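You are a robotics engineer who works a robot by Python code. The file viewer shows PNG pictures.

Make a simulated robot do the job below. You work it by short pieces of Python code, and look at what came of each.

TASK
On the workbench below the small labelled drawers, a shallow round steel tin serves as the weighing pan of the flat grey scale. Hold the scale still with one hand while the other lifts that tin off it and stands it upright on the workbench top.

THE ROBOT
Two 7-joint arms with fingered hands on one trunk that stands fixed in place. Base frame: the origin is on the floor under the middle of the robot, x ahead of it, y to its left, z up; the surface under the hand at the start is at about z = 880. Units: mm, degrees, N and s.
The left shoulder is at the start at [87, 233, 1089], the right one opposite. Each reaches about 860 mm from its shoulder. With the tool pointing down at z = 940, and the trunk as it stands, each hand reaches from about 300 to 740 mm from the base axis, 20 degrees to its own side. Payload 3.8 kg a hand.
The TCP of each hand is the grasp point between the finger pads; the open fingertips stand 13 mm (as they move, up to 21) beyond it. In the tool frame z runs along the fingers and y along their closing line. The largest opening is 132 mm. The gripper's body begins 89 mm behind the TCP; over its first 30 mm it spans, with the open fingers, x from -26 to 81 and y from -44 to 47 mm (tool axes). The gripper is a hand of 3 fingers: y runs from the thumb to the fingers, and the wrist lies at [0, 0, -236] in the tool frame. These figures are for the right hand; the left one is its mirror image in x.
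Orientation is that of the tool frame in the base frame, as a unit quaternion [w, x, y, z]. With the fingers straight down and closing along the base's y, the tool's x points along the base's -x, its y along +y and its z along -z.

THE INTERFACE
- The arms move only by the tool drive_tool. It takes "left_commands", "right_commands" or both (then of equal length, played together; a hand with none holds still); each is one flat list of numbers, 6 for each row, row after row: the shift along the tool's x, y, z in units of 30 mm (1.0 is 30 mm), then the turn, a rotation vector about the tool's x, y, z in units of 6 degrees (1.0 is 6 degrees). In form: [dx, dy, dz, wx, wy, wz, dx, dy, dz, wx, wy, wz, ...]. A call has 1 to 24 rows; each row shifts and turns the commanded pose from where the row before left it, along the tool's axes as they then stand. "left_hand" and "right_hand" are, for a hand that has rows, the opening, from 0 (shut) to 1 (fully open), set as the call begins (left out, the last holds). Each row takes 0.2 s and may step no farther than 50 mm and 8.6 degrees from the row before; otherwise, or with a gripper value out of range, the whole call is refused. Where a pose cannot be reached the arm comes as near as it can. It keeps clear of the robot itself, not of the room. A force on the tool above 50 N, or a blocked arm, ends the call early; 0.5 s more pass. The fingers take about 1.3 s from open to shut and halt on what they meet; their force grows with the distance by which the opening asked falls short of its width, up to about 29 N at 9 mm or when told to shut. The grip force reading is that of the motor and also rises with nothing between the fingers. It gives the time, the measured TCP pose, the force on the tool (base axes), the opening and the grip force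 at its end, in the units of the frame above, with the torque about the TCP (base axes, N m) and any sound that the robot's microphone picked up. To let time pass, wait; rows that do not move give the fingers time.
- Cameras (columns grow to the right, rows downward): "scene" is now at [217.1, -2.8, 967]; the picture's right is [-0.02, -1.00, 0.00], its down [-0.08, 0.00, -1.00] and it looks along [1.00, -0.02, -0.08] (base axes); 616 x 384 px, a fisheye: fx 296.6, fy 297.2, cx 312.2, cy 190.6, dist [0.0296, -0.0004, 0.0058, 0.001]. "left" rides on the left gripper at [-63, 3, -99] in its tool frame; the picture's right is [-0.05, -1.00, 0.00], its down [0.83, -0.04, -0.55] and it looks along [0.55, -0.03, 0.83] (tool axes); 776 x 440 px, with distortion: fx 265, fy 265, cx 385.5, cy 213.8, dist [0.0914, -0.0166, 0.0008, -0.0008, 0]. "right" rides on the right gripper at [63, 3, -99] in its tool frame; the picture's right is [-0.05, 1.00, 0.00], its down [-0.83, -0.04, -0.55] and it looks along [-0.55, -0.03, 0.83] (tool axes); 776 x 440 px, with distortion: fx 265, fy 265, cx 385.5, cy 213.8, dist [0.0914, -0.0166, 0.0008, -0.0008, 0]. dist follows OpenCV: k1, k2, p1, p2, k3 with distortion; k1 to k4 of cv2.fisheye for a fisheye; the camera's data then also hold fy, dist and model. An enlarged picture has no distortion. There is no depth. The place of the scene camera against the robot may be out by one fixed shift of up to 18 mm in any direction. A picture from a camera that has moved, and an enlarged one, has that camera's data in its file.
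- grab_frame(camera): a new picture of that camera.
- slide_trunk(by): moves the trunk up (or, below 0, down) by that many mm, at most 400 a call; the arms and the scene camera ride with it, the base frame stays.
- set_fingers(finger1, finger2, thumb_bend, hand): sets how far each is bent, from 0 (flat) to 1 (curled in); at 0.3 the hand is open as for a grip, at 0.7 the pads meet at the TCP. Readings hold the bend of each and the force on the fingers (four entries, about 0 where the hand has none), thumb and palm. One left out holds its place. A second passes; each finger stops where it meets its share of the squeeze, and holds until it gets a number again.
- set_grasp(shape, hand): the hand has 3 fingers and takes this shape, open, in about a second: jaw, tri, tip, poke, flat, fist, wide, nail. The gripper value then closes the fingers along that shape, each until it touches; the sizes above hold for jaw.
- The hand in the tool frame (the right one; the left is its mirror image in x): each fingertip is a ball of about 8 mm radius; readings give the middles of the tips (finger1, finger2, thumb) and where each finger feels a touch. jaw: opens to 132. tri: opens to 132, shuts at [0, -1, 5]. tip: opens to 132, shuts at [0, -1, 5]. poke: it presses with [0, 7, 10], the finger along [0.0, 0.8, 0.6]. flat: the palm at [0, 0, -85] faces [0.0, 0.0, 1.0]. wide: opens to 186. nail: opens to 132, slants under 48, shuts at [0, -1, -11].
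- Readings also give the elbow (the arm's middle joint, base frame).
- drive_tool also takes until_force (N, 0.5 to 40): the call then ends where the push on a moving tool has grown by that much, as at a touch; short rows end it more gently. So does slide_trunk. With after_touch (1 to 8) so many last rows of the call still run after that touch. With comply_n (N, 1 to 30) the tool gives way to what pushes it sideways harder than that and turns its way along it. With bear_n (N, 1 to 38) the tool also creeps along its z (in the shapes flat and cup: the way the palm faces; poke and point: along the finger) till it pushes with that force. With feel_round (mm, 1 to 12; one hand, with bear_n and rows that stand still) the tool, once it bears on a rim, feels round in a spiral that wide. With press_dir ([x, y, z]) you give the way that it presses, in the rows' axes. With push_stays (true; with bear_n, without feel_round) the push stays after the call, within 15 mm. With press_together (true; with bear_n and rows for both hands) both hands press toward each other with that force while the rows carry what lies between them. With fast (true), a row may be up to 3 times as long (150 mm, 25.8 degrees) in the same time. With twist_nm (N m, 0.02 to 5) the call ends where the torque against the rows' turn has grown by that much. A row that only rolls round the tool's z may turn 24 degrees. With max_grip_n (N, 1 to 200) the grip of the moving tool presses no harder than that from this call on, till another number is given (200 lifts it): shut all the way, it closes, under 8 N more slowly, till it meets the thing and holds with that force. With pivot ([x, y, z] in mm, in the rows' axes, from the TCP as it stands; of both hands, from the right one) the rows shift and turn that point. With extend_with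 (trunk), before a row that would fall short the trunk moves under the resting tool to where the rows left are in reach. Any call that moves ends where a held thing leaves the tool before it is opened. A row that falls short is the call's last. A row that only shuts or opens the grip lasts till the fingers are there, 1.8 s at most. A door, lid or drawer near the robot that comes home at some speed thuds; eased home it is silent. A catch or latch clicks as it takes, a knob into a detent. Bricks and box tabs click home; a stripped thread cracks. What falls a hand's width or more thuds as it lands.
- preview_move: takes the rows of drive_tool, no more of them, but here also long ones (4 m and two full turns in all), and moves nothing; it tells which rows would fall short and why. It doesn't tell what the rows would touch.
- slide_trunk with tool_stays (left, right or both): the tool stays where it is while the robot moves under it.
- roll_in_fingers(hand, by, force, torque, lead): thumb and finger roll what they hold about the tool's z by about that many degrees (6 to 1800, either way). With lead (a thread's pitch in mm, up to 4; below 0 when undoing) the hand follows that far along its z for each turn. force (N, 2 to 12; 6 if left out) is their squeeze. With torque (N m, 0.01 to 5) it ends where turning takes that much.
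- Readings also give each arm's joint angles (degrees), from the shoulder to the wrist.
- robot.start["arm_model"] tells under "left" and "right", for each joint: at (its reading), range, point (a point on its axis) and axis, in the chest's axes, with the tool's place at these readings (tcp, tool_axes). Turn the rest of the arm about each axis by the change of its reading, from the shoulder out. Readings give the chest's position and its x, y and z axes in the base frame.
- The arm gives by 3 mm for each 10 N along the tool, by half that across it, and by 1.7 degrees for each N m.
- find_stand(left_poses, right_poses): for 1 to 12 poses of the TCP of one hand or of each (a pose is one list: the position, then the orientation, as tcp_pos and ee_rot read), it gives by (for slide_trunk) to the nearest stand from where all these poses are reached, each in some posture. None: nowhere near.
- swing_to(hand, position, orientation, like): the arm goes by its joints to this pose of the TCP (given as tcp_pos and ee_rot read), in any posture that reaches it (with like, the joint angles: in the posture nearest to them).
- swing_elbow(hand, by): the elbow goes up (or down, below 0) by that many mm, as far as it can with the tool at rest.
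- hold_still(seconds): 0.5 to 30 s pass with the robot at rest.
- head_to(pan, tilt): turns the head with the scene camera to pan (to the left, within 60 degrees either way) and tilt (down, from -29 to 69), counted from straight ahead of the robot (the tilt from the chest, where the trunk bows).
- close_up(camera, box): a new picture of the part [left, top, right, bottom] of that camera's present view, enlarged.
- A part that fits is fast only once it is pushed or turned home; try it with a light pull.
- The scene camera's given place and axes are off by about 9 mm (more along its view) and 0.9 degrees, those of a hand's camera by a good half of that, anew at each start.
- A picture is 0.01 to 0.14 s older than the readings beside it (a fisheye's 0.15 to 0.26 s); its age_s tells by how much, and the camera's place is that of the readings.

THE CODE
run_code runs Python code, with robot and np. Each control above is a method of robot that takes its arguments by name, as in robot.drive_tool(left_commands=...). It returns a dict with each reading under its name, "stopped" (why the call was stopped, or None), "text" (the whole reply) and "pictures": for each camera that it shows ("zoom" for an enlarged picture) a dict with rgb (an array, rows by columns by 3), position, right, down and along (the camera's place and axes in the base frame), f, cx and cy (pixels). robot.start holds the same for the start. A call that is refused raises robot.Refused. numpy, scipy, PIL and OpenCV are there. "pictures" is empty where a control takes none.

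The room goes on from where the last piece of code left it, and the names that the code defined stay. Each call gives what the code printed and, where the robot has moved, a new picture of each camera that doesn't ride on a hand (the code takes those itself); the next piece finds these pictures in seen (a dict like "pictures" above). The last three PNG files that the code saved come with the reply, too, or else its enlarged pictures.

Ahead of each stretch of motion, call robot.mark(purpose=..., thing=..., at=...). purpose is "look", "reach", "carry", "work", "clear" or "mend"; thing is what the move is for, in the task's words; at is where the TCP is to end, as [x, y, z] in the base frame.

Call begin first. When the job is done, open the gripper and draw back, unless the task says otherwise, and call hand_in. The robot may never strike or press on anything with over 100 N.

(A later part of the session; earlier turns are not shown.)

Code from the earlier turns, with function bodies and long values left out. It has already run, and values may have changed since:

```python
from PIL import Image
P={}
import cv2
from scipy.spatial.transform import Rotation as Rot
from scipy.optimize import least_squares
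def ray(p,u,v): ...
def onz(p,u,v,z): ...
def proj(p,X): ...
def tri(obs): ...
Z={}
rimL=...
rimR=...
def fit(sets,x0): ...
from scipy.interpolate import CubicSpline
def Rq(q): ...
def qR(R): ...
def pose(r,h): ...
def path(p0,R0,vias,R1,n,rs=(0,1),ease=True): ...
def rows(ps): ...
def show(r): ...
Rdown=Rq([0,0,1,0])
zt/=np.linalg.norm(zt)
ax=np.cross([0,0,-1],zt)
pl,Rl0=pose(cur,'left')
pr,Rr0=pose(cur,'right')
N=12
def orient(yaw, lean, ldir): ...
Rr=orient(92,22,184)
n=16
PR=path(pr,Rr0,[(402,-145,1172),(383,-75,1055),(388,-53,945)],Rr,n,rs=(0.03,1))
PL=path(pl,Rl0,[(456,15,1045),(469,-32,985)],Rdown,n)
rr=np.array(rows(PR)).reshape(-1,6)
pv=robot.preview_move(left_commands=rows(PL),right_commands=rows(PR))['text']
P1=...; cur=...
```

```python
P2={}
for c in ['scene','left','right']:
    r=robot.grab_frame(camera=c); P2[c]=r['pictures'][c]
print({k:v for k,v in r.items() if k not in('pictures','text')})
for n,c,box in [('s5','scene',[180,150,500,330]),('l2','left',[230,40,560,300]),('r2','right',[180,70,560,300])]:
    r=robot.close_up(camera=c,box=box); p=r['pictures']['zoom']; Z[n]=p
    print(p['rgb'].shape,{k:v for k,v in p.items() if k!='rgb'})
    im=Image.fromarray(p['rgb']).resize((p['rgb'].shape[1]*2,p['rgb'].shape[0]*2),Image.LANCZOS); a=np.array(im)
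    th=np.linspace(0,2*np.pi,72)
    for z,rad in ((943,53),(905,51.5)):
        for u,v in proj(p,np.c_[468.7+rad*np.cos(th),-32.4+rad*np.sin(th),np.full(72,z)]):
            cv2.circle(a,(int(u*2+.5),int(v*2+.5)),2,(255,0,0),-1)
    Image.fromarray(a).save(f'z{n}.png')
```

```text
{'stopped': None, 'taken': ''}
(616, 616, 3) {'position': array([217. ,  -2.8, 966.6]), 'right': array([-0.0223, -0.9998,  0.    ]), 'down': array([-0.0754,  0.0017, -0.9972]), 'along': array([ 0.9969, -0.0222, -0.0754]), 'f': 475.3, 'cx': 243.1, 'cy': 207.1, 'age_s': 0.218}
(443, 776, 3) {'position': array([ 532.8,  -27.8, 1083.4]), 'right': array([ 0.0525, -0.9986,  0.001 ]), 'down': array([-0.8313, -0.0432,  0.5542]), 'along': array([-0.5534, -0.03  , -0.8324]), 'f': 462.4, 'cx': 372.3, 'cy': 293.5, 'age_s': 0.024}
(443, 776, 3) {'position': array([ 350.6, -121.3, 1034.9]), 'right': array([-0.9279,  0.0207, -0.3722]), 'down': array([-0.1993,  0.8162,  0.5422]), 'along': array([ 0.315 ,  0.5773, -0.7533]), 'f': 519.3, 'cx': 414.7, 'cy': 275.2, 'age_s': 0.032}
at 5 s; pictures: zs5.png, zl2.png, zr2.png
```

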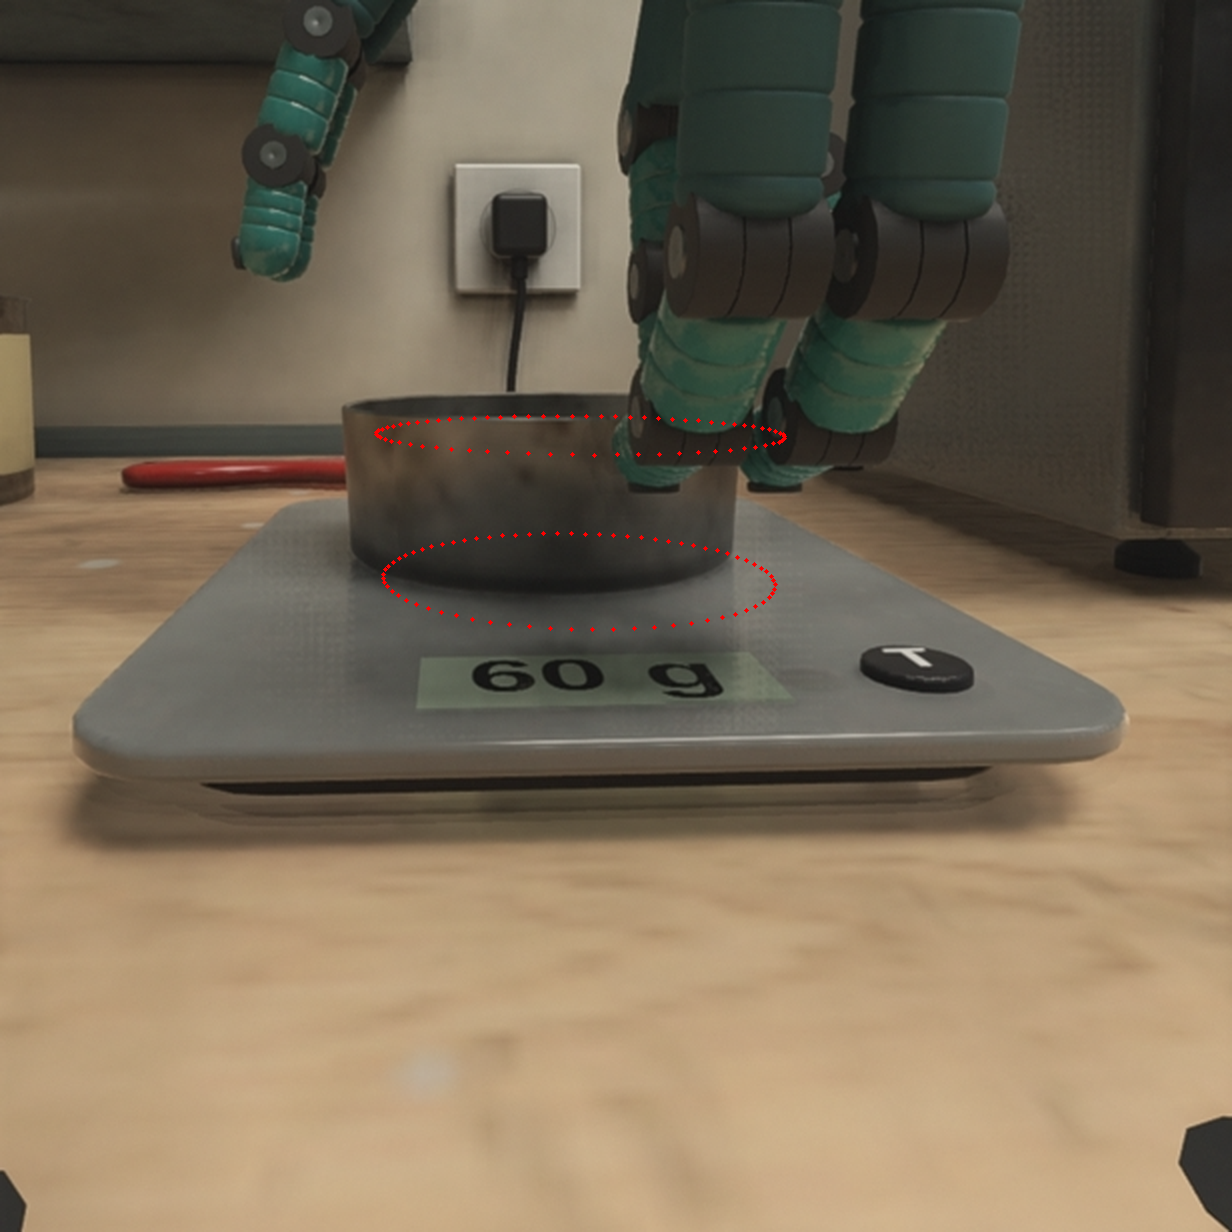

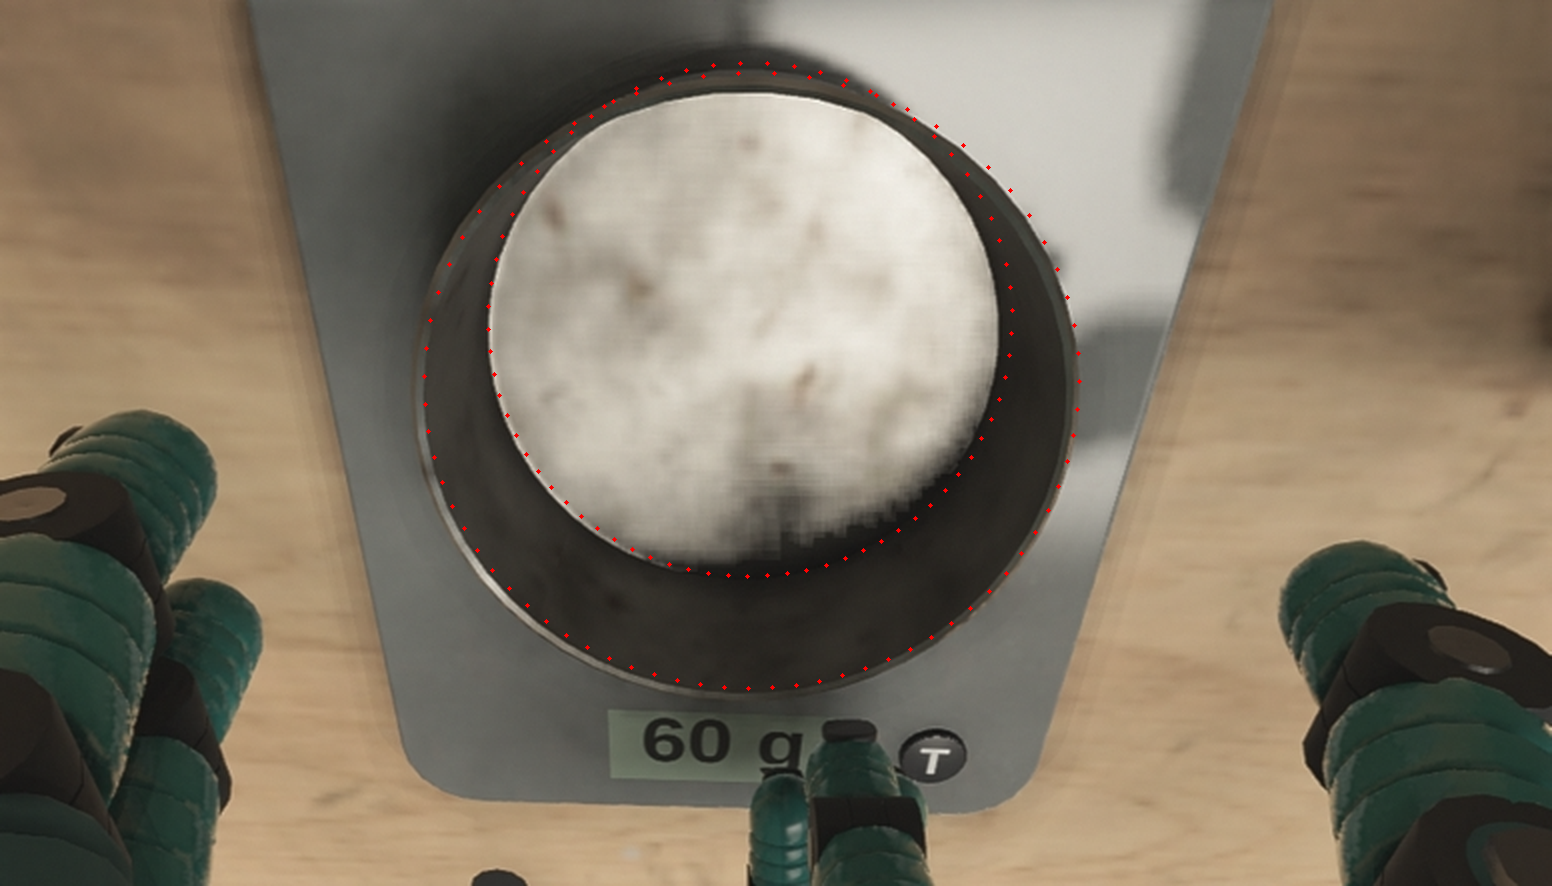

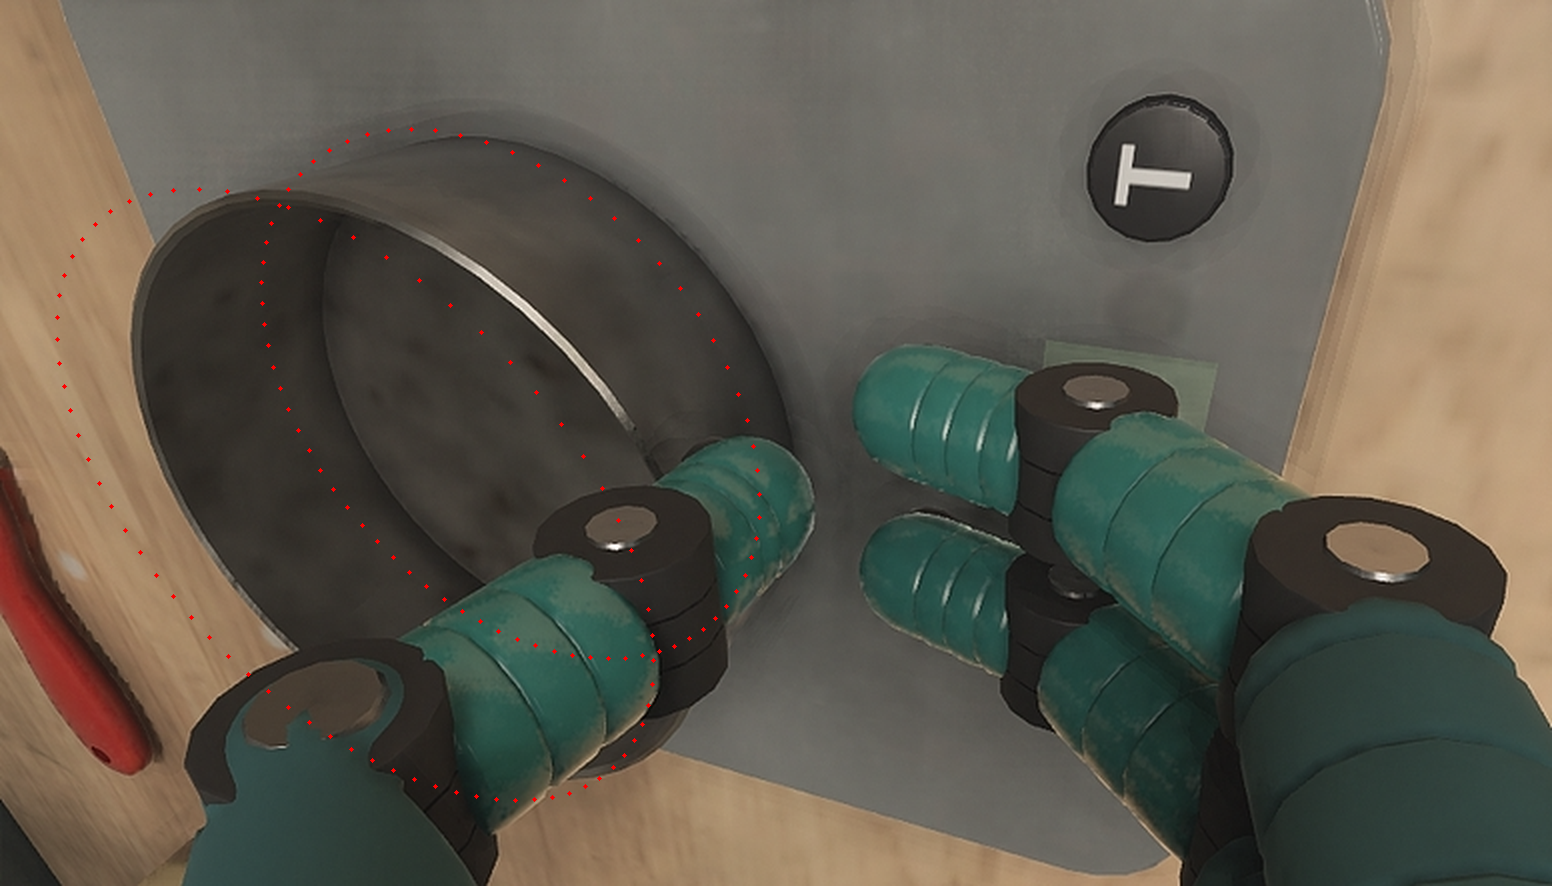

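```python
def corr(p,e):
    M=np.array([p['right'],p['down'],p['along']]).T
    q=dict(p); q['position']=np.array(p['position'])+M@e[:3]
    M2=M@Rot.from_rotvec(np.radians(e[3:])).as_matrix()
    q['right'],q['down'],q['along']=M2.T; return q
h=lambda L:[((u-.5)/2,(v-.5)/2) for u,v in L]
cams={'l':('L',Z['l']),'r':('R',Z['r']),'s':('S',Z['s']),'l2':('L',Z['l2']),'r2':('R',Z['r2']),'s5':('S',Z['s5']),
      'L0':('L',P['left']),'R0':('R',P['right']),'S0':('S',P['scene']),'L1':('L',P1['left']),'R1':('R',P1['right'])}
rims={'l':rimL,'r':rimR,
 'l2':h([(417,400),(428,300),(480,200),(560,125),(650,82),(750,68),(850,88),(950,148),(1030,232),(1075,340),(1076,430),(1050,515),(990,595),(900,658),(820,687),(740,695),(650,682),(560,640),(490,580),(440,500)]),
 'r2':h([(133,340),(150,258),(200,210),(270,191),(350,202),(440,240),(530,310),(600,385),(632,428),(145,425),(185,520),(240,595)])}
pts={'btn':[('l',408,358),('s',458,331),('l2',*h([(933,757)])[0]),('r2',*h([(1158,172)])[0])],
 'd_bl':[('l',259,332),('s',210,330),('l2',*h([(608,710)])[0])],
 'd_br':[('l',369,337),('s',376,327),('r2',*h([(1046,340)])[0])],
 'd_fr':[('l',357,377),('s',398,351),('r2',*h([(1217,363)])[0])],
 'd_fl':[('l',249,373),('s',208,355),('l2',*h([(612,778)])[0])],
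 'h84':[('L0',*h([(1031,455)])[0]),('S0',*h([(1010,755)])[0]),('L1',*h([(1054,616)])[0]),('R1',*h([(1352,249)])[0])],
 'h160':[('L0',*h([(678,442)])[0]),('L1',*h([(628,602)])[0])],
 'h320':[('L0',*h([(1410,470)])[0]),('L1',*h([(1510,641)])[0])],
 'sp1':[('R0',*h([(1207,247)])[0]),('s',48,283),('L1',*h([(252,12)])[0])],
 'plug':[('R0',*h([(985,660)])[0]),('S0',*h([(644,262)])[0])],
 'knob':[('R0',*h([(1492,735)])[0]),('S0',*h([(481,78)])[0])],
 'ov':[('R0',*h([(817,778)])[0]),('S0',*h([(793,160)])[0])],
 'hole_b':[('r2',*h([(100,755)])[0]),('s',75,234)][:1]}
pts.pop('hole_b')
names=list(pts)
X0=np.array([tri([(cams[c][1],u,v) for c,u,v in pts[n]])[0] for n in names])
def unpack(x): return {'L':x[0:6],'R':x[6:12],'S':x[12:18]},x[18:22],x[22:].reshape(-1,3)
def res(x):
    E,T,X=unpack(x); C={k:corr(p,E[g]) for k,(g,p) in cams.items()}; o=[]
    for g,sp,sr in(('L',3,.35),('R',3,.35),('S',9,.6)): o+=list(E[g][:3]/sp)+list(E[g][3:]/sr)
    for c,L in rims.items():
        for u,v in L:
            q=onz(C[c],u,v,T[2]); o.append((np.hypot(*(q[:2]-T[:2]))-T[3])/1.2)
    for n,Xn in zip(names,X):
        for c,u,v in pts[n]:
            d=Xn-C[c]['position']; e=np.cross(d,ray(C[c],u,v)); o+=list(e/(0.7+0.004*np.linalg.norm(d)))
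    return np.array(o)
s=least_squares(res,np.r_[np.zeros(18),468.7,-32,943,53,X0.ravel()],loss='soft_l1')
E,T,X=unpack(s.x); print({k:v.round(1) for k,v in E.items()}); print('tin',T.round(1)); print(dict(zip(names,X.round(1).tolist()))); print(np.abs(s.fun).max(),s.cost)
# right-hand geometry in the tool frame
pR,RR=pose(cur,'right')
for lab,cam in(('raw',Z['r2']),('corr',corr(Z['r2'],E['R']))):
    o=RR.inv().apply(cam['position']-pR); print(lab,o.round(1))
    for n,(u,v),xp in [('thumb tip',(762,490),0),('thumb dip',(621,526),10),('thumb pip',(313,703),12),('f1 tip',(912,405),12),('f2 tip',(912,566),-12),('f1 dip',(1096,391),22),('f1 pip',(1378,551),24)]:
        d=RR.inv().apply(ray(cam,u/2,v/2)); q=o+d*(xp-o[0])/d[0]; print('  ',n,q.round(1),RR.apply(q).round(1))
```

```text
{'L': array([-0.2, -1.5,  4.5,  0.2,  0.1,  0. ]), 'R': array([-3.6,  0.8, -5.8,  0.1,  0.1, -0.2]), 'S': array([ 6.1, 10.2, -7.9, -0.4,  0.4,  0.3])}
tin [467.7 -31.9 939.4  53.3]
{'btn': [364.3, -86.6, 901.3], 'd_bl': [374.8, -1.6, 899.6], 'd_br': [375.9, -61.8, 899.4], 'd_fr': [352.3, -62.0, 899.8], 'd_fl': [350.8, -1.9, 899.9], 'h84': [282.8, -83.1, 880.9], 'h160': [-537.3, 273.3, 197.8], 'h320': [265.4, -464.4, 861.3], 'sp1': [532.2, 115.6, 879.8], 'plug': [828.8, -48.8, 1031.0], 'knob': [667.8, 93.9, 1168.7], 'ov': [788.4, -200.6, 1136.4]}
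42.135191537550405 163.80230075800156
raw [  64.5    3.6 -101.1]
   thumb tip [ 0.  -8.2  9.5] [11.2  0.5 -5.8]
   thumb dip [ 10.  -20.2 -13.5] [14.1 -9.7 19.9]
   thumb pip [ 12.  -39.4 -40.7] [ 21.9 -11.8  52.3]
   f1 tip [12.  10.2  6.6] [ -6.5 -12.1 -10.1]
   f2 tip [-12.   10.1   9. ] [ -6.5  11.9 -12. ]
   f1 dip [ 22.   26.  -12.9] [-28.1 -23.2   2. ]
   f1 pip [ 24.   38.1 -43.5] [-50.6 -26.4  25.8]
corr [  67.2    0.2 -106.4]
   thumb tip [  0.  -11.9   9.1] [14.4  0.6 -4. ]
   thumb dip [ 10.  -24.6 -14.4] [17.9 -9.6 22.4]
   thumb pip [ 12.  -44.7 -42.9] [ 26.  -11.7  56.3]
   f1 tip [12.   7.3  7.3] [ -3.6 -12.   -9.6]
   f2 tip [-12.    7.2   7.9] [-4.2 12.  -9.9]
   f1 dip [ 22.   24.3 -12. ] [-26.1 -23.1   1.8]
   f1 pip [ 24.   37.4 -44.5] [-50.2 -26.4  27.1]
at 5 s; pictures: none, as the robot has not moved
```

```python
pts['h160']=[('L0',*h([(854,448)])[0]),('L1',*h([(628,602)])[0])]; pts.pop('h320')
names=list(pts)
X0=np.array([tri([(cams[c][1],u,v) for c,u,v in pts[n]])[0] for n in names])
s=least_squares(res,np.r_[np.zeros(18),468.7,-32,943,53,X0.ravel()],loss='soft_l1')
E,T,X=unpack(s.x); print({k:v.round(1) for k,v in E.items()}); print('tin',T.round(1)); print(dict(zip(names,X.round(1).tolist()))); print(np.abs(s.fun).max(),s.cost)
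cam=corr(Z['r2'],E['R']); o=RR.inv().apply(cam['position']-pR)
for n,(u,v),xp in [('thumb tip',(762,490),0),('thumb dip',(621,526),10),('thumb pip',(313,703),12),('f1 tip',(912,405),12),('f2 tip',(912,566),-12),('f1 dip',(1096,391),22),('f1 pip',(1378,551),24)]:
    d=RR.inv().apply(ray(cam,u/2,v/2)); q=o+d*(xp-o[0])/d[0]; print('  ',n,q.round(1),RR.apply(q).round(1))
cl=corr(P1['left'],E['L']); cr=corr(P1['right'],E['R'])
print('scale edges L',[onz(cl,u/2,v/2,900).round(0)[:2].tolist() for u,v in [(455,0),(570,515),(610,550),(900,557),(942,525),(1108,30)]])
print('scale edges R',[onz(cr,u/2,v/2,900).round(0)[:2].tolist() for u,v in [(370,72),(990,80),(1068,150),(1010,380),(900,592),(700,535)]])
c0=corr(P['right'],E['R']); cs=corr(P['scene'],E['S'])
print('can',onz(cs,300/2,437/2,880).round(0),onz(c0,1330/2,343/2,880).round(0),'brush',onz(cs,408/2,424/2,880).round(0))
```

```text
{'L': array([-0.1, -1.7,  4.3,  0.2,  0.1,  0. ]), 'R': array([-3.6,  0.9, -5.8,  0.1,  0.1, -0.2]), 'S': array([ 6. , 10.2, -8.1, -0.4,  0.4,  0.3])}
tin [467.8 -31.7 939.3  53.4]
{'btn': [364.3, -86.5, 901.2], 'd_bl': [374.7, -1.4, 899.5], 'd_br': [375.9, -61.6, 899.3], 'd_fr': [352.3, -61.8, 899.7], 'd_fl': [350.7, -1.7, 899.9], 'h84': [282.7, -83.0, 880.8], 'h160': [281.3, 39.2, 880.7], 'sp1': [532.4, 115.9, 879.6], 'plug': [829.0, -48.6, 1031.0], 'knob': [667.9, 94.1, 1168.8], 'ov': [788.6, -200.5, 1136.4]}
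40.60941737176361 81.52981106045635
   thumb tip [  0.  -11.9   9. ] [14.4  0.6 -3.9]
   thumb dip [ 10.  -24.6 -14.5] [17.8 -9.6 22.5]
   thumb pip [ 12.  -44.7 -43. ] [ 25.9 -11.7  56.4]
   f1 tip [12.   7.3  7.1] [ -3.7 -12.   -9.5]
   f2 tip [-12.    7.3   7.8] [-4.3 12.  -9.8]
   f1 dip [ 22.   24.3 -12.2] [-26.2 -23.1   2. ]
   f1 pip [ 24.   37.3 -44.6] [-50.2 -26.4  27.2]
scale edges L [[539.0, 52.0], [363.0, 53.0], [341.0, 37.0], [343.0, -100.0], [365.0, -115.0], [542.0, -115.0]]
scale edges R [[538.0, -115.0], [360.0, -116.0], [342.0, -104.0], [340.0, -49.0], [358.0, 49.0], [446.0, 51.0]]
can [633. 234. 880.] [621. 241. 880.] brush [706. 166. 880.]
at 5 s; pictures: none, as the robot has not moved
```

```python
pR,RR=pose(cur,'right')
ps=[(pR,RR)]+[(np.array(p,float),Rr) for p in [(385,-50,939),(381,-46,934),(377.5,-43,929),(376,-42,924),(376,-42,920),(376,-42,917),(376,-42,914),(376,-42,911)]]
print(robot.preview_move(right_commands=rows(ps))['text'])
robot.mark(purpose='reach',thing='flat grey scale',at=[376,-42,917])
cur=robot.drive_tool(right_commands=rows(ps),until_force=2.0)
for k in ['stopped','t','right_tcp_pos','right_ee_rot','right_contact_force','right_width','right_finger_force','right_finger forces','right_fingertips','left_tcp_pos']: print(k,cur[k])
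print(cur['text'][:300])
```

```text
every row is in reach
right fingertips at the last pose, as now bent (base frame): [[370.0, -53.0, 904.0], [370.0, -29.0, 905.0], [389.0, -41.0, 913.0]]
stopped None
t 7.1
right_tcp_pos [376.7, -42.3, 912.1]
right_ee_rot [-0.142, 0.707, -0.681, 0.128]
right_contact_force [-0.2, -0.9, 0.0]
right_width 0.3
right_finger_force 28.9
right_finger forces [0.1, 0.0, 0.0, 0.0, 0.0, 0.0]
right_fingertips [[11.9, -0.7, 3.2], [-12.3, -0.4, 2.8], [-0.3, -0.3, 1.1]]
left_tcp_pos [469.1, -33.8, 985.5]
t: 7.1
left_tcp_pos: [469.1, -33.8, 985.5]
left_ee_rot: [0.0, 0.0, 1.0, 0.0]
left_contact_force: [0.3, -0.6, 0.5]
left_wrist_torque: [-0.01, 0.01, 0.03]
left_width: 131.9
left_finger_force: 0.0
left_shape: jaw
left_bend: [0.3, 0.3, 0.3]
left_finger forces: [0.0, 0.1, 0.0, 0.0, 0.1, 0.0]
left_fingert
at 7 s; pictures: scene
```

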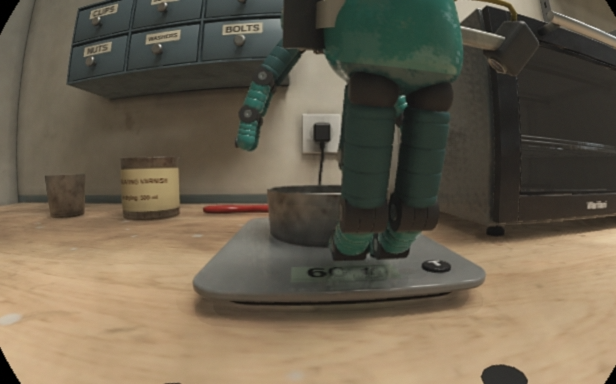

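```python
pR,RR=pose(cur,'right')
pd=[float(x) for x in RR.inv().apply([0,0,-1])]
robot.mark(purpose='work',thing='flat grey scale (hold it still)',at=[376.5,-42,909])
cur=robot.drive_tool(right_commands=[0.0]*6*4,bear_n=6,press_dir=pd,push_stays=True)
print(cur['text'])
p=robot.grab_frame(camera='right')['pictures']['right']
im=Image.fromarray(p['rgb']); im.resize((im.width*2,im.height*2),Image.LANCZOS).save('right2.png')
p=robot.close_up(camera='scene',box=[180,150,500,330])['pictures']['zoom']; Image.fromarray(p['rgb']).save('zs6.png')
```

```text
t: 8.1
left_tcp_pos: [469.1, -32.7, 985.3]
left_ee_rot: [0.0, -0.001, 1.0, 0.0]
left_contact_force: [-0.7, -0.5, -0.1]
left_mean force: [-0.32, 0.05, 0.06]
left_wrist_torque: [-0.01, -0.01, 0.02]
left_width: 131.9
left_finger_force: 0.1
left_shape: jaw
left_bend: [0.3, 0.3, 0.3]
left_finger forces: [0.0, 0.1, 0.0, 0.0, 0.1, 0.1]
left_fingertips: [[-12.1, 74.7, 5.4], [12.4, 74.1, 4.5], [0.6, -74.9, 4.1]]
left_joint angles: [131.7, 38.2, -76.0, 89.0, -71.9, 94.2, -9.3]
left_elbow: [392.6, 254.4, 1193.8]
right_tcp_pos: [374.5, -40.3, 908.9]
right_ee_rot: [-0.143, 0.707, -0.681, 0.128]
right_contact_force: [-1.0, -1.6, 7.1]
right_mean force: [-0.31, -0.44, 2.65]
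right_still pressing with: 6
right_wrist_torque: [-0.03, -0.04, 0.0]
right_width: 0.3
right_finger_force: 28.7
right_shape: jaw
right_bend: [0.74, 0.74, 0.74]
right_finger forces: [0.1, 0.0, 0.0, 0.0, 0.1, 0.0]
right_fingertips: [[11.9, -0.7, 3.2], [-12.3, -0.4, 2.8], [-0.3, -0.3, 1.1]]
right_joint angles: [137.1, 51.0, -90.6, 138.6, -97.0, 78.2, 116.6]
right_elbow: [369.5, -317.9, 1222.0]
right joints allow a turn about the tool's z of: [50.0, -290.0]
trunk travel left (down, up): [-375.0, 107.0]
chest position: [39.8, -0.8, 1074.9]
chest axes: [[0.8937, 0.0, -0.4486], [0.0, 1.0, 0.0001], [0.4486, -0.0001, 0.8937]]
head pan, tilt: [-1.3, 4.3]
at 8 s; pictures: scene, right2.png, zs6.png
```

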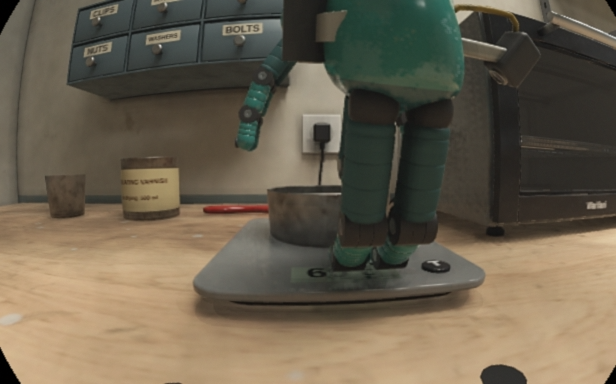

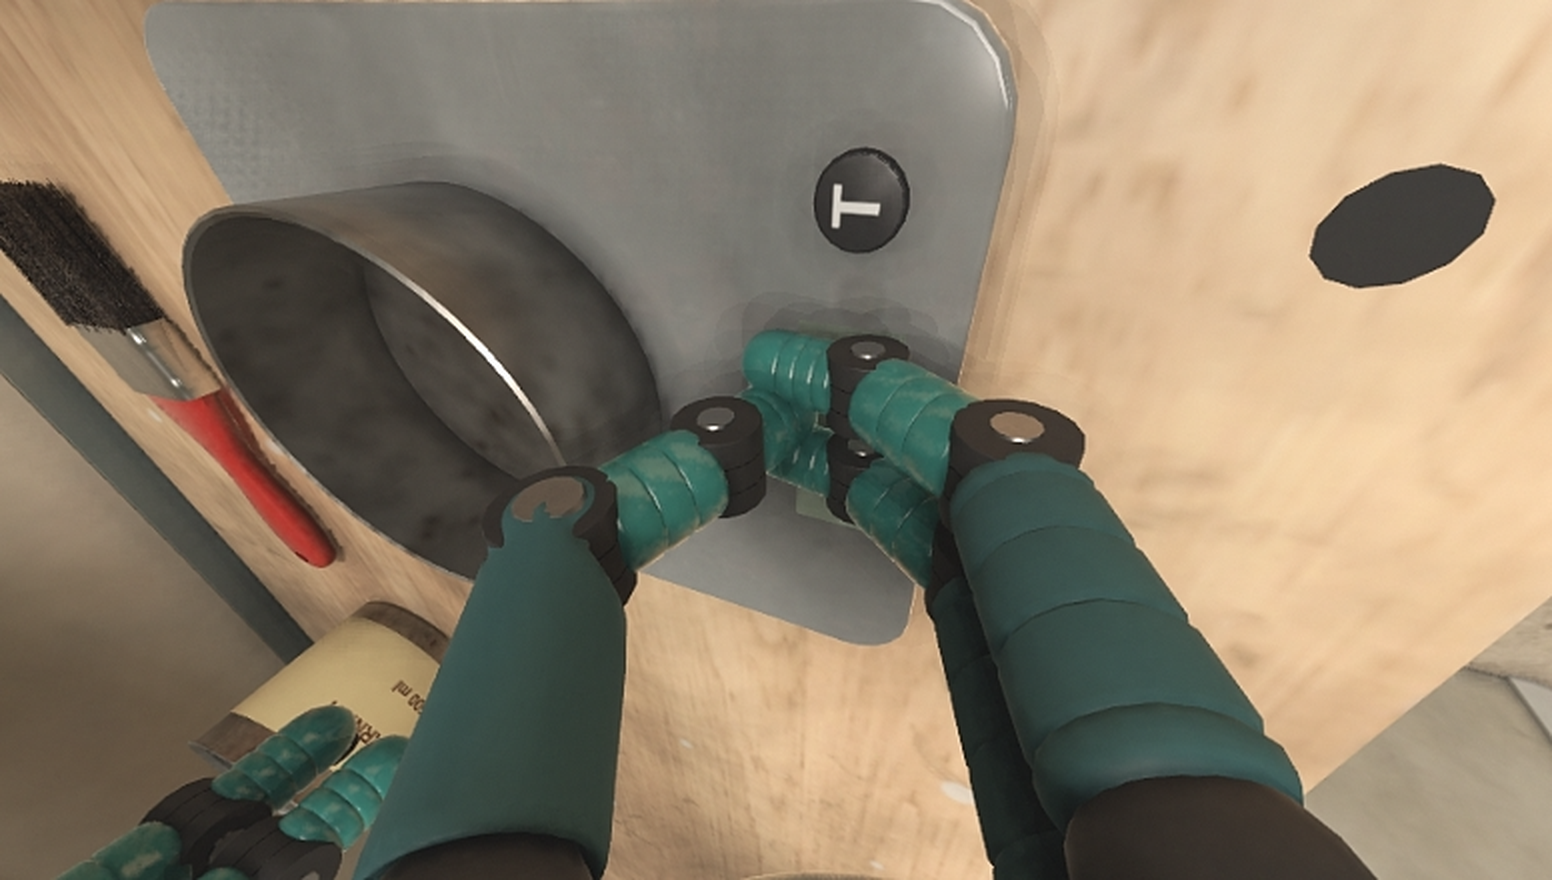

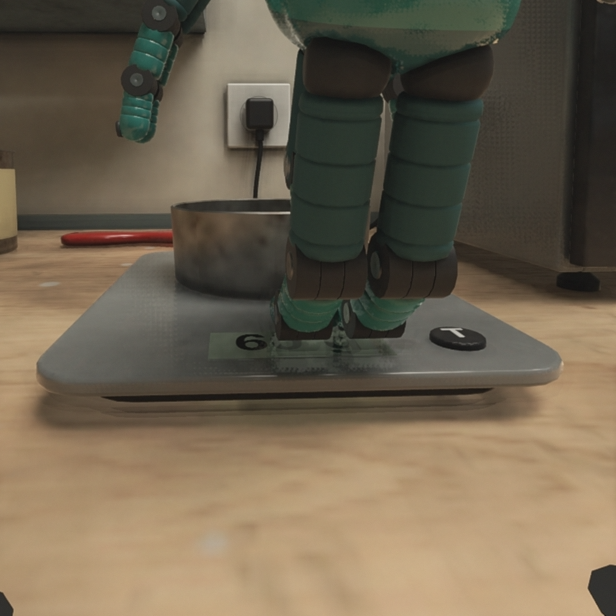

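```python
def brief(r):
    for k in ['stopped','t','left_tcp_pos','left_ee_rot','left_contact_force','left_mean force','left_wrist_torque','left_width','left_finger_force','left_finger forces','left_fingertips','right_tcp_pos','right_contact_force','right_still pressing with']:
        if k in r: print(' ',k,r[k])
    for l in r['text'].split('\n'):
        if 'sound' in l.lower() or 'hear' in l.lower(): print(l)
pL,RL=pose(cur,'left')
ps=path(pL,RL,[(468,-32,960),(468,-32,930)],Rdown,6)
pv=robot.preview_move(left_commands=rows(ps))['text']; print(pv)
if pv.startswith('every row'):
    robot.mark(purpose='reach',thing='steel tin',at=[468,-32,930])
    cur=robot.drive_tool(left_commands=rows(ps)); brief(cur)
    p=robot.grab_frame(camera='left')['pictures']['left']
    im=Image.fromarray(p['rgb']); im.resize((im.width*2,im.height*2),Image.LANCZOS).save('left3.png')
    if cur['stopped'] is None and np.linalg.norm(cur['left_contact_force'])<2.5 and np.linalg.norm(np.array(cur['left_tcp_pos'])-[468,-32,930])<4:
        cur=robot.drive_tool(left_commands=[0.0]*6,left_hand=0.0,max_grip_n=10); brief(cur)
        p=robot.grab_frame(camera='left')['pictures']['left']
        im=Image.fromarray(p['rgb']); im.resize((im.width*2,im.height*2),Image.LANCZOS).save('left4.png')
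        p=robot.grab_frame(camera='right')['pictures']['right']
        im=Image.fromarray(p['rgb']); im.resize((im.width*2,im.height*2),Image.LANCZOS).save('right4.png')
```

```text
every row is in reach
left fingertips at the last pose, as now bent (base frame): [[480.0, 42.0, 925.0], [456.0, 43.0, 925.0], [468.0, -107.0, 926.0]]
  stopped None
  t 9.8
  left_tcp_pos [468.4, -30.9, 928.6]
  left_ee_rot [0.0, 0.0, 1.0, 0.0]
  left_contact_force [0.3, -0.4, 1.0]
  left_wrist_torque [-0.01, 0.04, 0.02]
  left_width 131.9
  left_finger_force 0.1
  left_finger forces [0.0, 0.0, 0.0, 0.1, 0.1, 0.0]
  left_fingertips [[-12.1, 74.7, 5.4], [12.4, 74.1, 4.5], [0.6, -74.9, 4.1]]
  right_tcp_pos [374.5, -40.2, 908.9]
  right_contact_force [-0.4, -1.6, 6.7]
  right_still pressing with 6
  stopped None
  t 11.8
  left_tcp_pos [468.2, -30.9, 928.5]
  left_ee_rot [0.0, -0.001, 1.0, 0.0]
  left_contact_force [-0.6, -0.4, 0.4]
  left_mean force [0.04, 0.01, -0.01]
  left_wrist_torque [0.05, 0.0, -0.01]
  left_width 100.6
  left_finger_force 10.3
  left_finger forces [4.3, 4.4, 0.0, 0.1, 8.8, 0.0]
  left_fingertips [[-12.4, 56.7, 6.5], [11.2, 56.7, 6.6], [0.0, -60.2, 3.8]]
  right_tcp_pos [374.5, -40.1, 908.9]
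  right_contact_force [0.2, -0.1, 4.9]
  right_still pressing with 6
at 12 s; pictures: scene, left3.png, left4.png, right4.png
```

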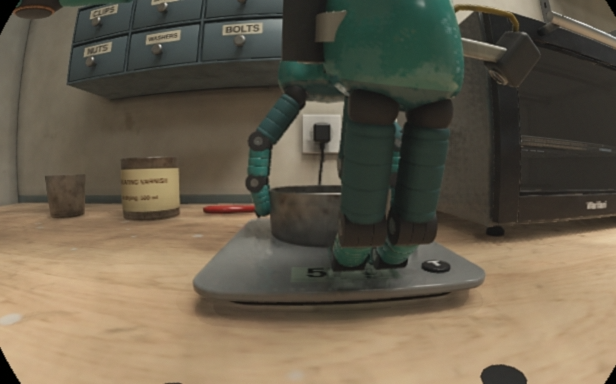

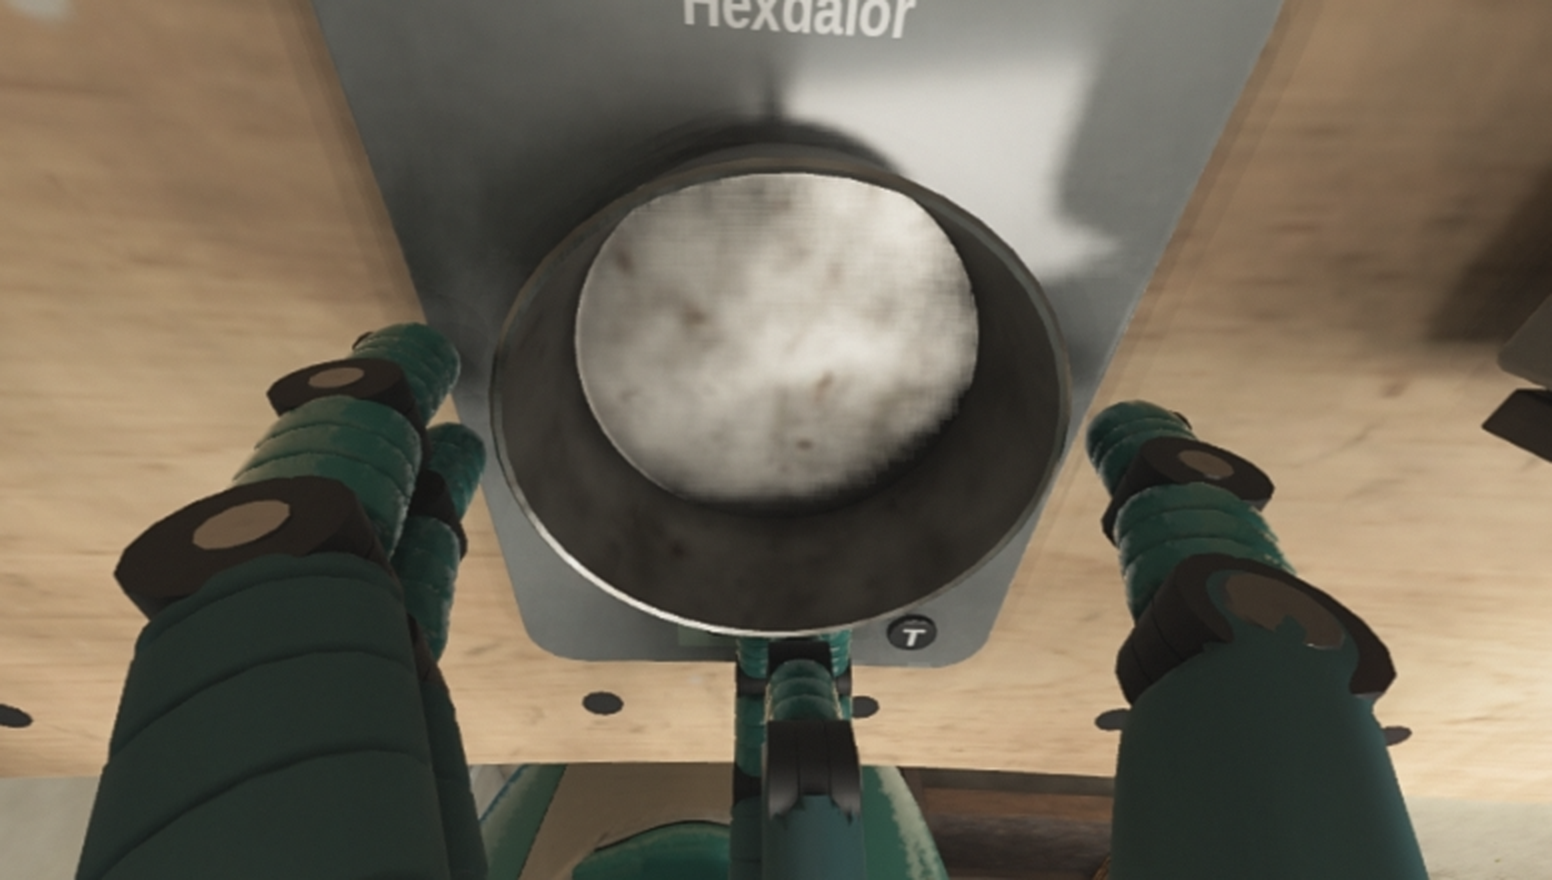

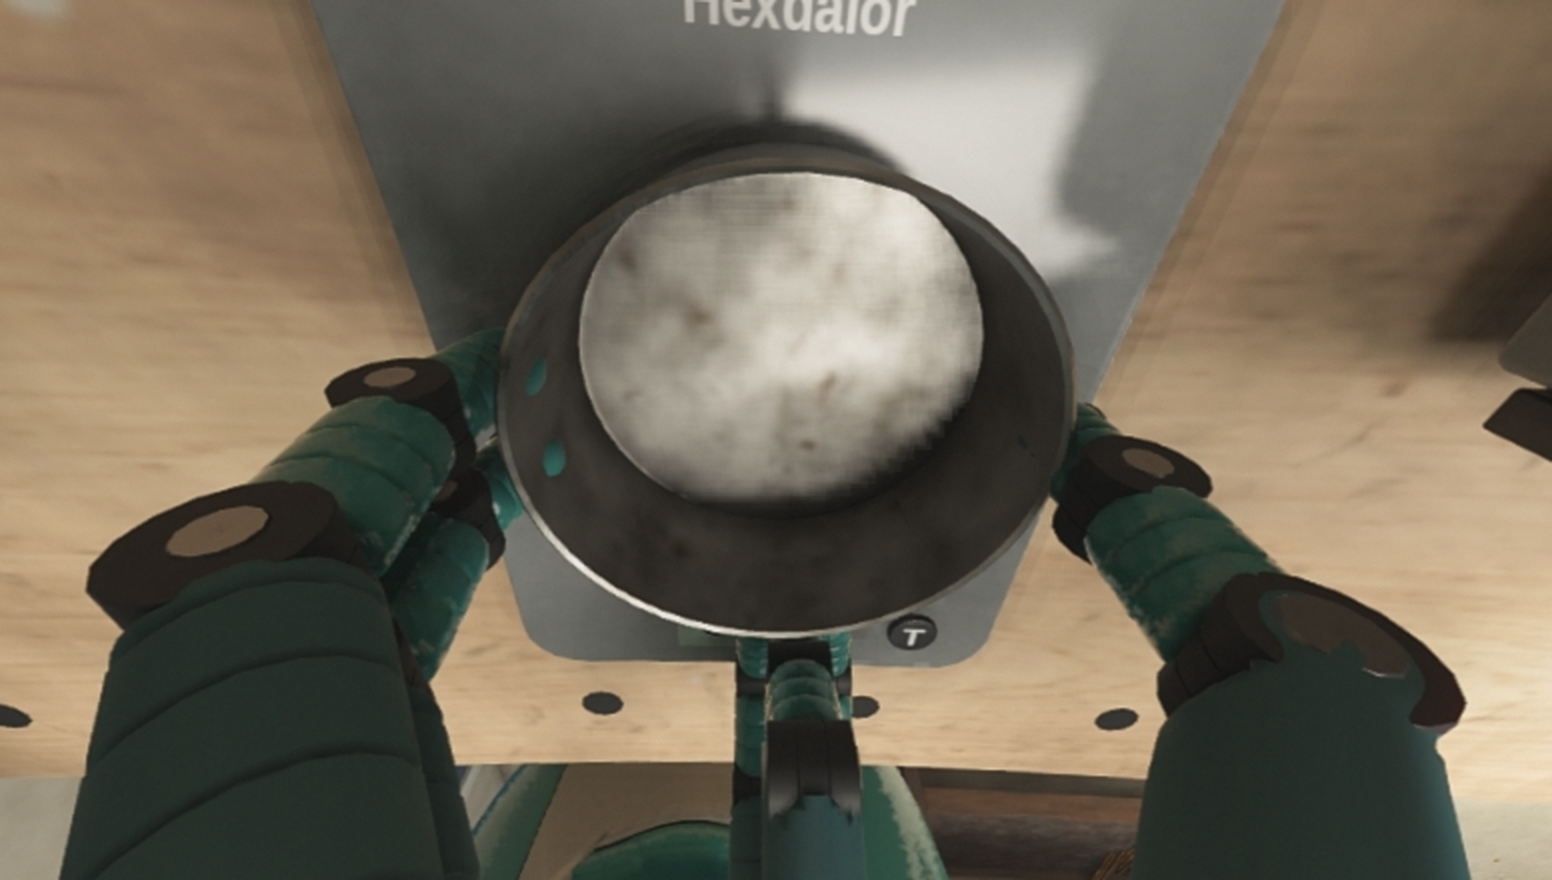

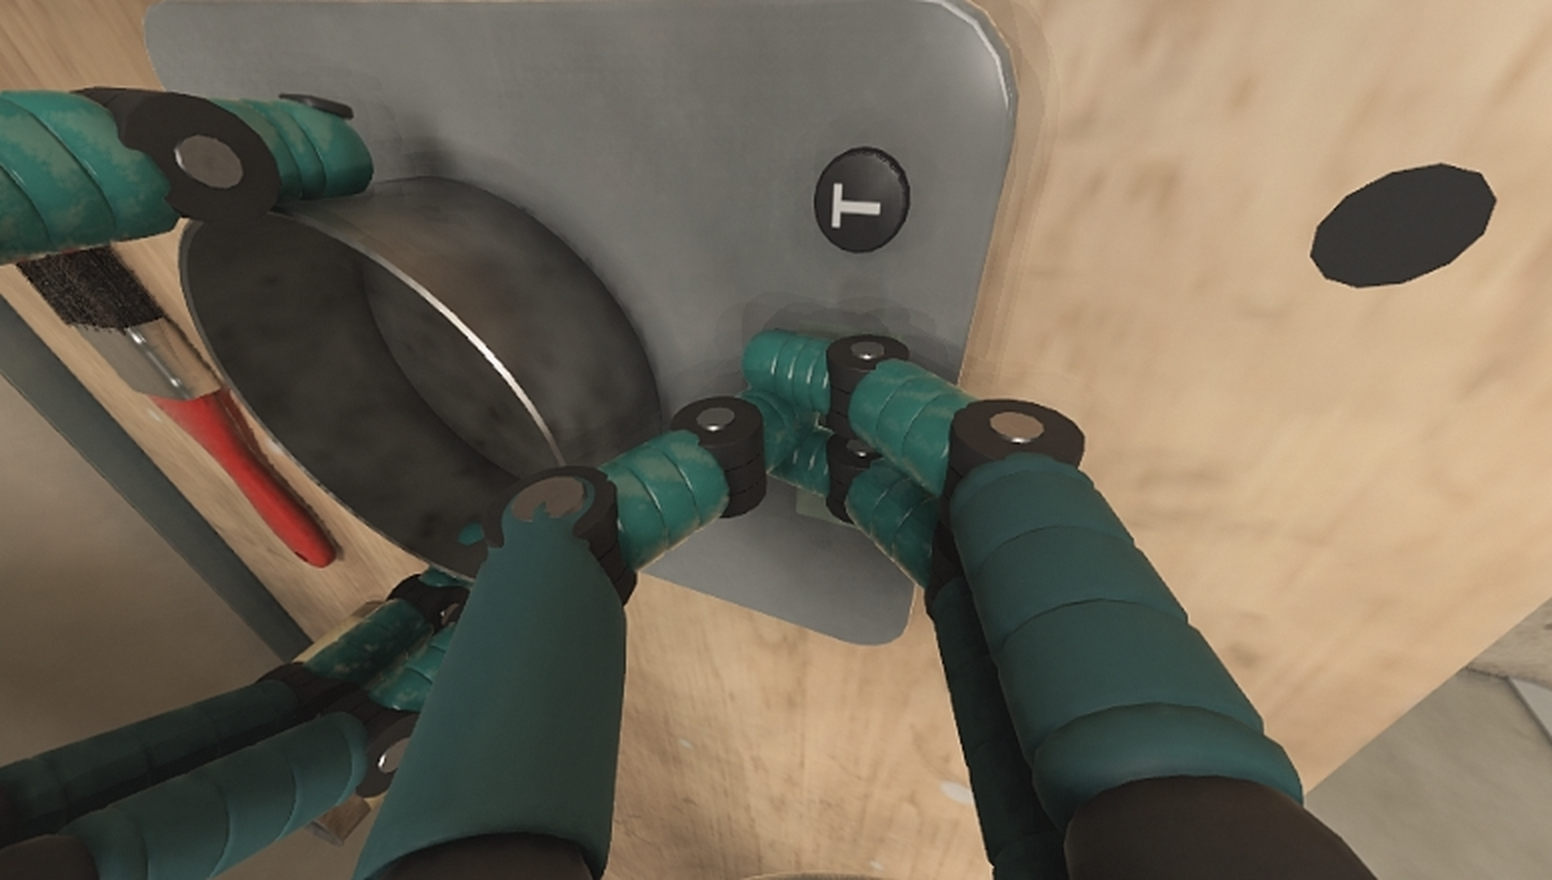

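```python
pL,RL=pose(cur,'left')
ps=path(pL,RL,[(471,-30,947),(476,-5,968),(474,70,973),(469,143,956),(467,164,932),(467,165,917)],Rdown,16)
for p_,_ in ps: print(p_.round(0),end=' ')
pv=robot.preview_move(left_commands=rows(ps))['text']; print(pv)
if pv.startswith('every row'):
    robot.mark(purpose='carry',thing='steel tin',at=[467,165,909])
    cur=robot.drive_tool(left_commands=rows(ps)); brief(cur)
    p=robot.grab_frame(camera='left')['pictures']['left']
    im=Image.fromarray(p['rgb']); im.resize((im.width*2,im.height*2),Image.LANCZOS).save('left5.png')
    p=robot.close_up(camera='scene',box=[40,130,260,270])['pictures']['zoom']; Image.fromarray(p['rgb']).save('zs7.png')
```

```text
[468. -31. 928.] [469. -31. 935.] [471. -31. 944.] [473. -25. 955.] [475. -12. 965.] [477.   6. 972.] [477.  25. 975.] [476.  46. 975.] [474.  68. 973.] [473.  89. 971.] [471. 110. 968.] [470. 129. 963.] [469. 145. 955.] [468. 157. 944.] [467. 164. 933.] [467. 165. 923.] [467. 165. 917.] every row is in reach
left fingertips at the last pose, as now bent (base frame): [[480.0, 221.0, 912.0], [456.0, 221.0, 912.0], [468.0, 104.0, 914.0]]
  stopped stopped in row 14 (left hand): the held thing left the tool; the commanded pose is now the measured one
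  t 14.9
  left_tcp_pos [467.0, 141.4, 956.3]
  left_ee_rot [0.002, 0.0, 1.0, -0.001]
  left_contact_force [0.4, 0.5, -0.1]
  left_wrist_torque [0.02, 0.0, 0.02]
  left_width 71.0
  left_finger_force 0.1
  left_finger forces [0.1, 0.1, 0.0, 0.0, 0.0, 0.1]
  left_fingertips [[-11.4, 40.5, 5.3], [12.5, 41.3, 4.2], [-0.1, -46.9, 3.6]]
  right_tcp_pos [374.8, -39.8, 908.7]
  right_contact_force [1.1, -0.6, 7.8]
  right_still pressing with 6
at 17 s; pictures: scene, left5.png, zs7.png
```

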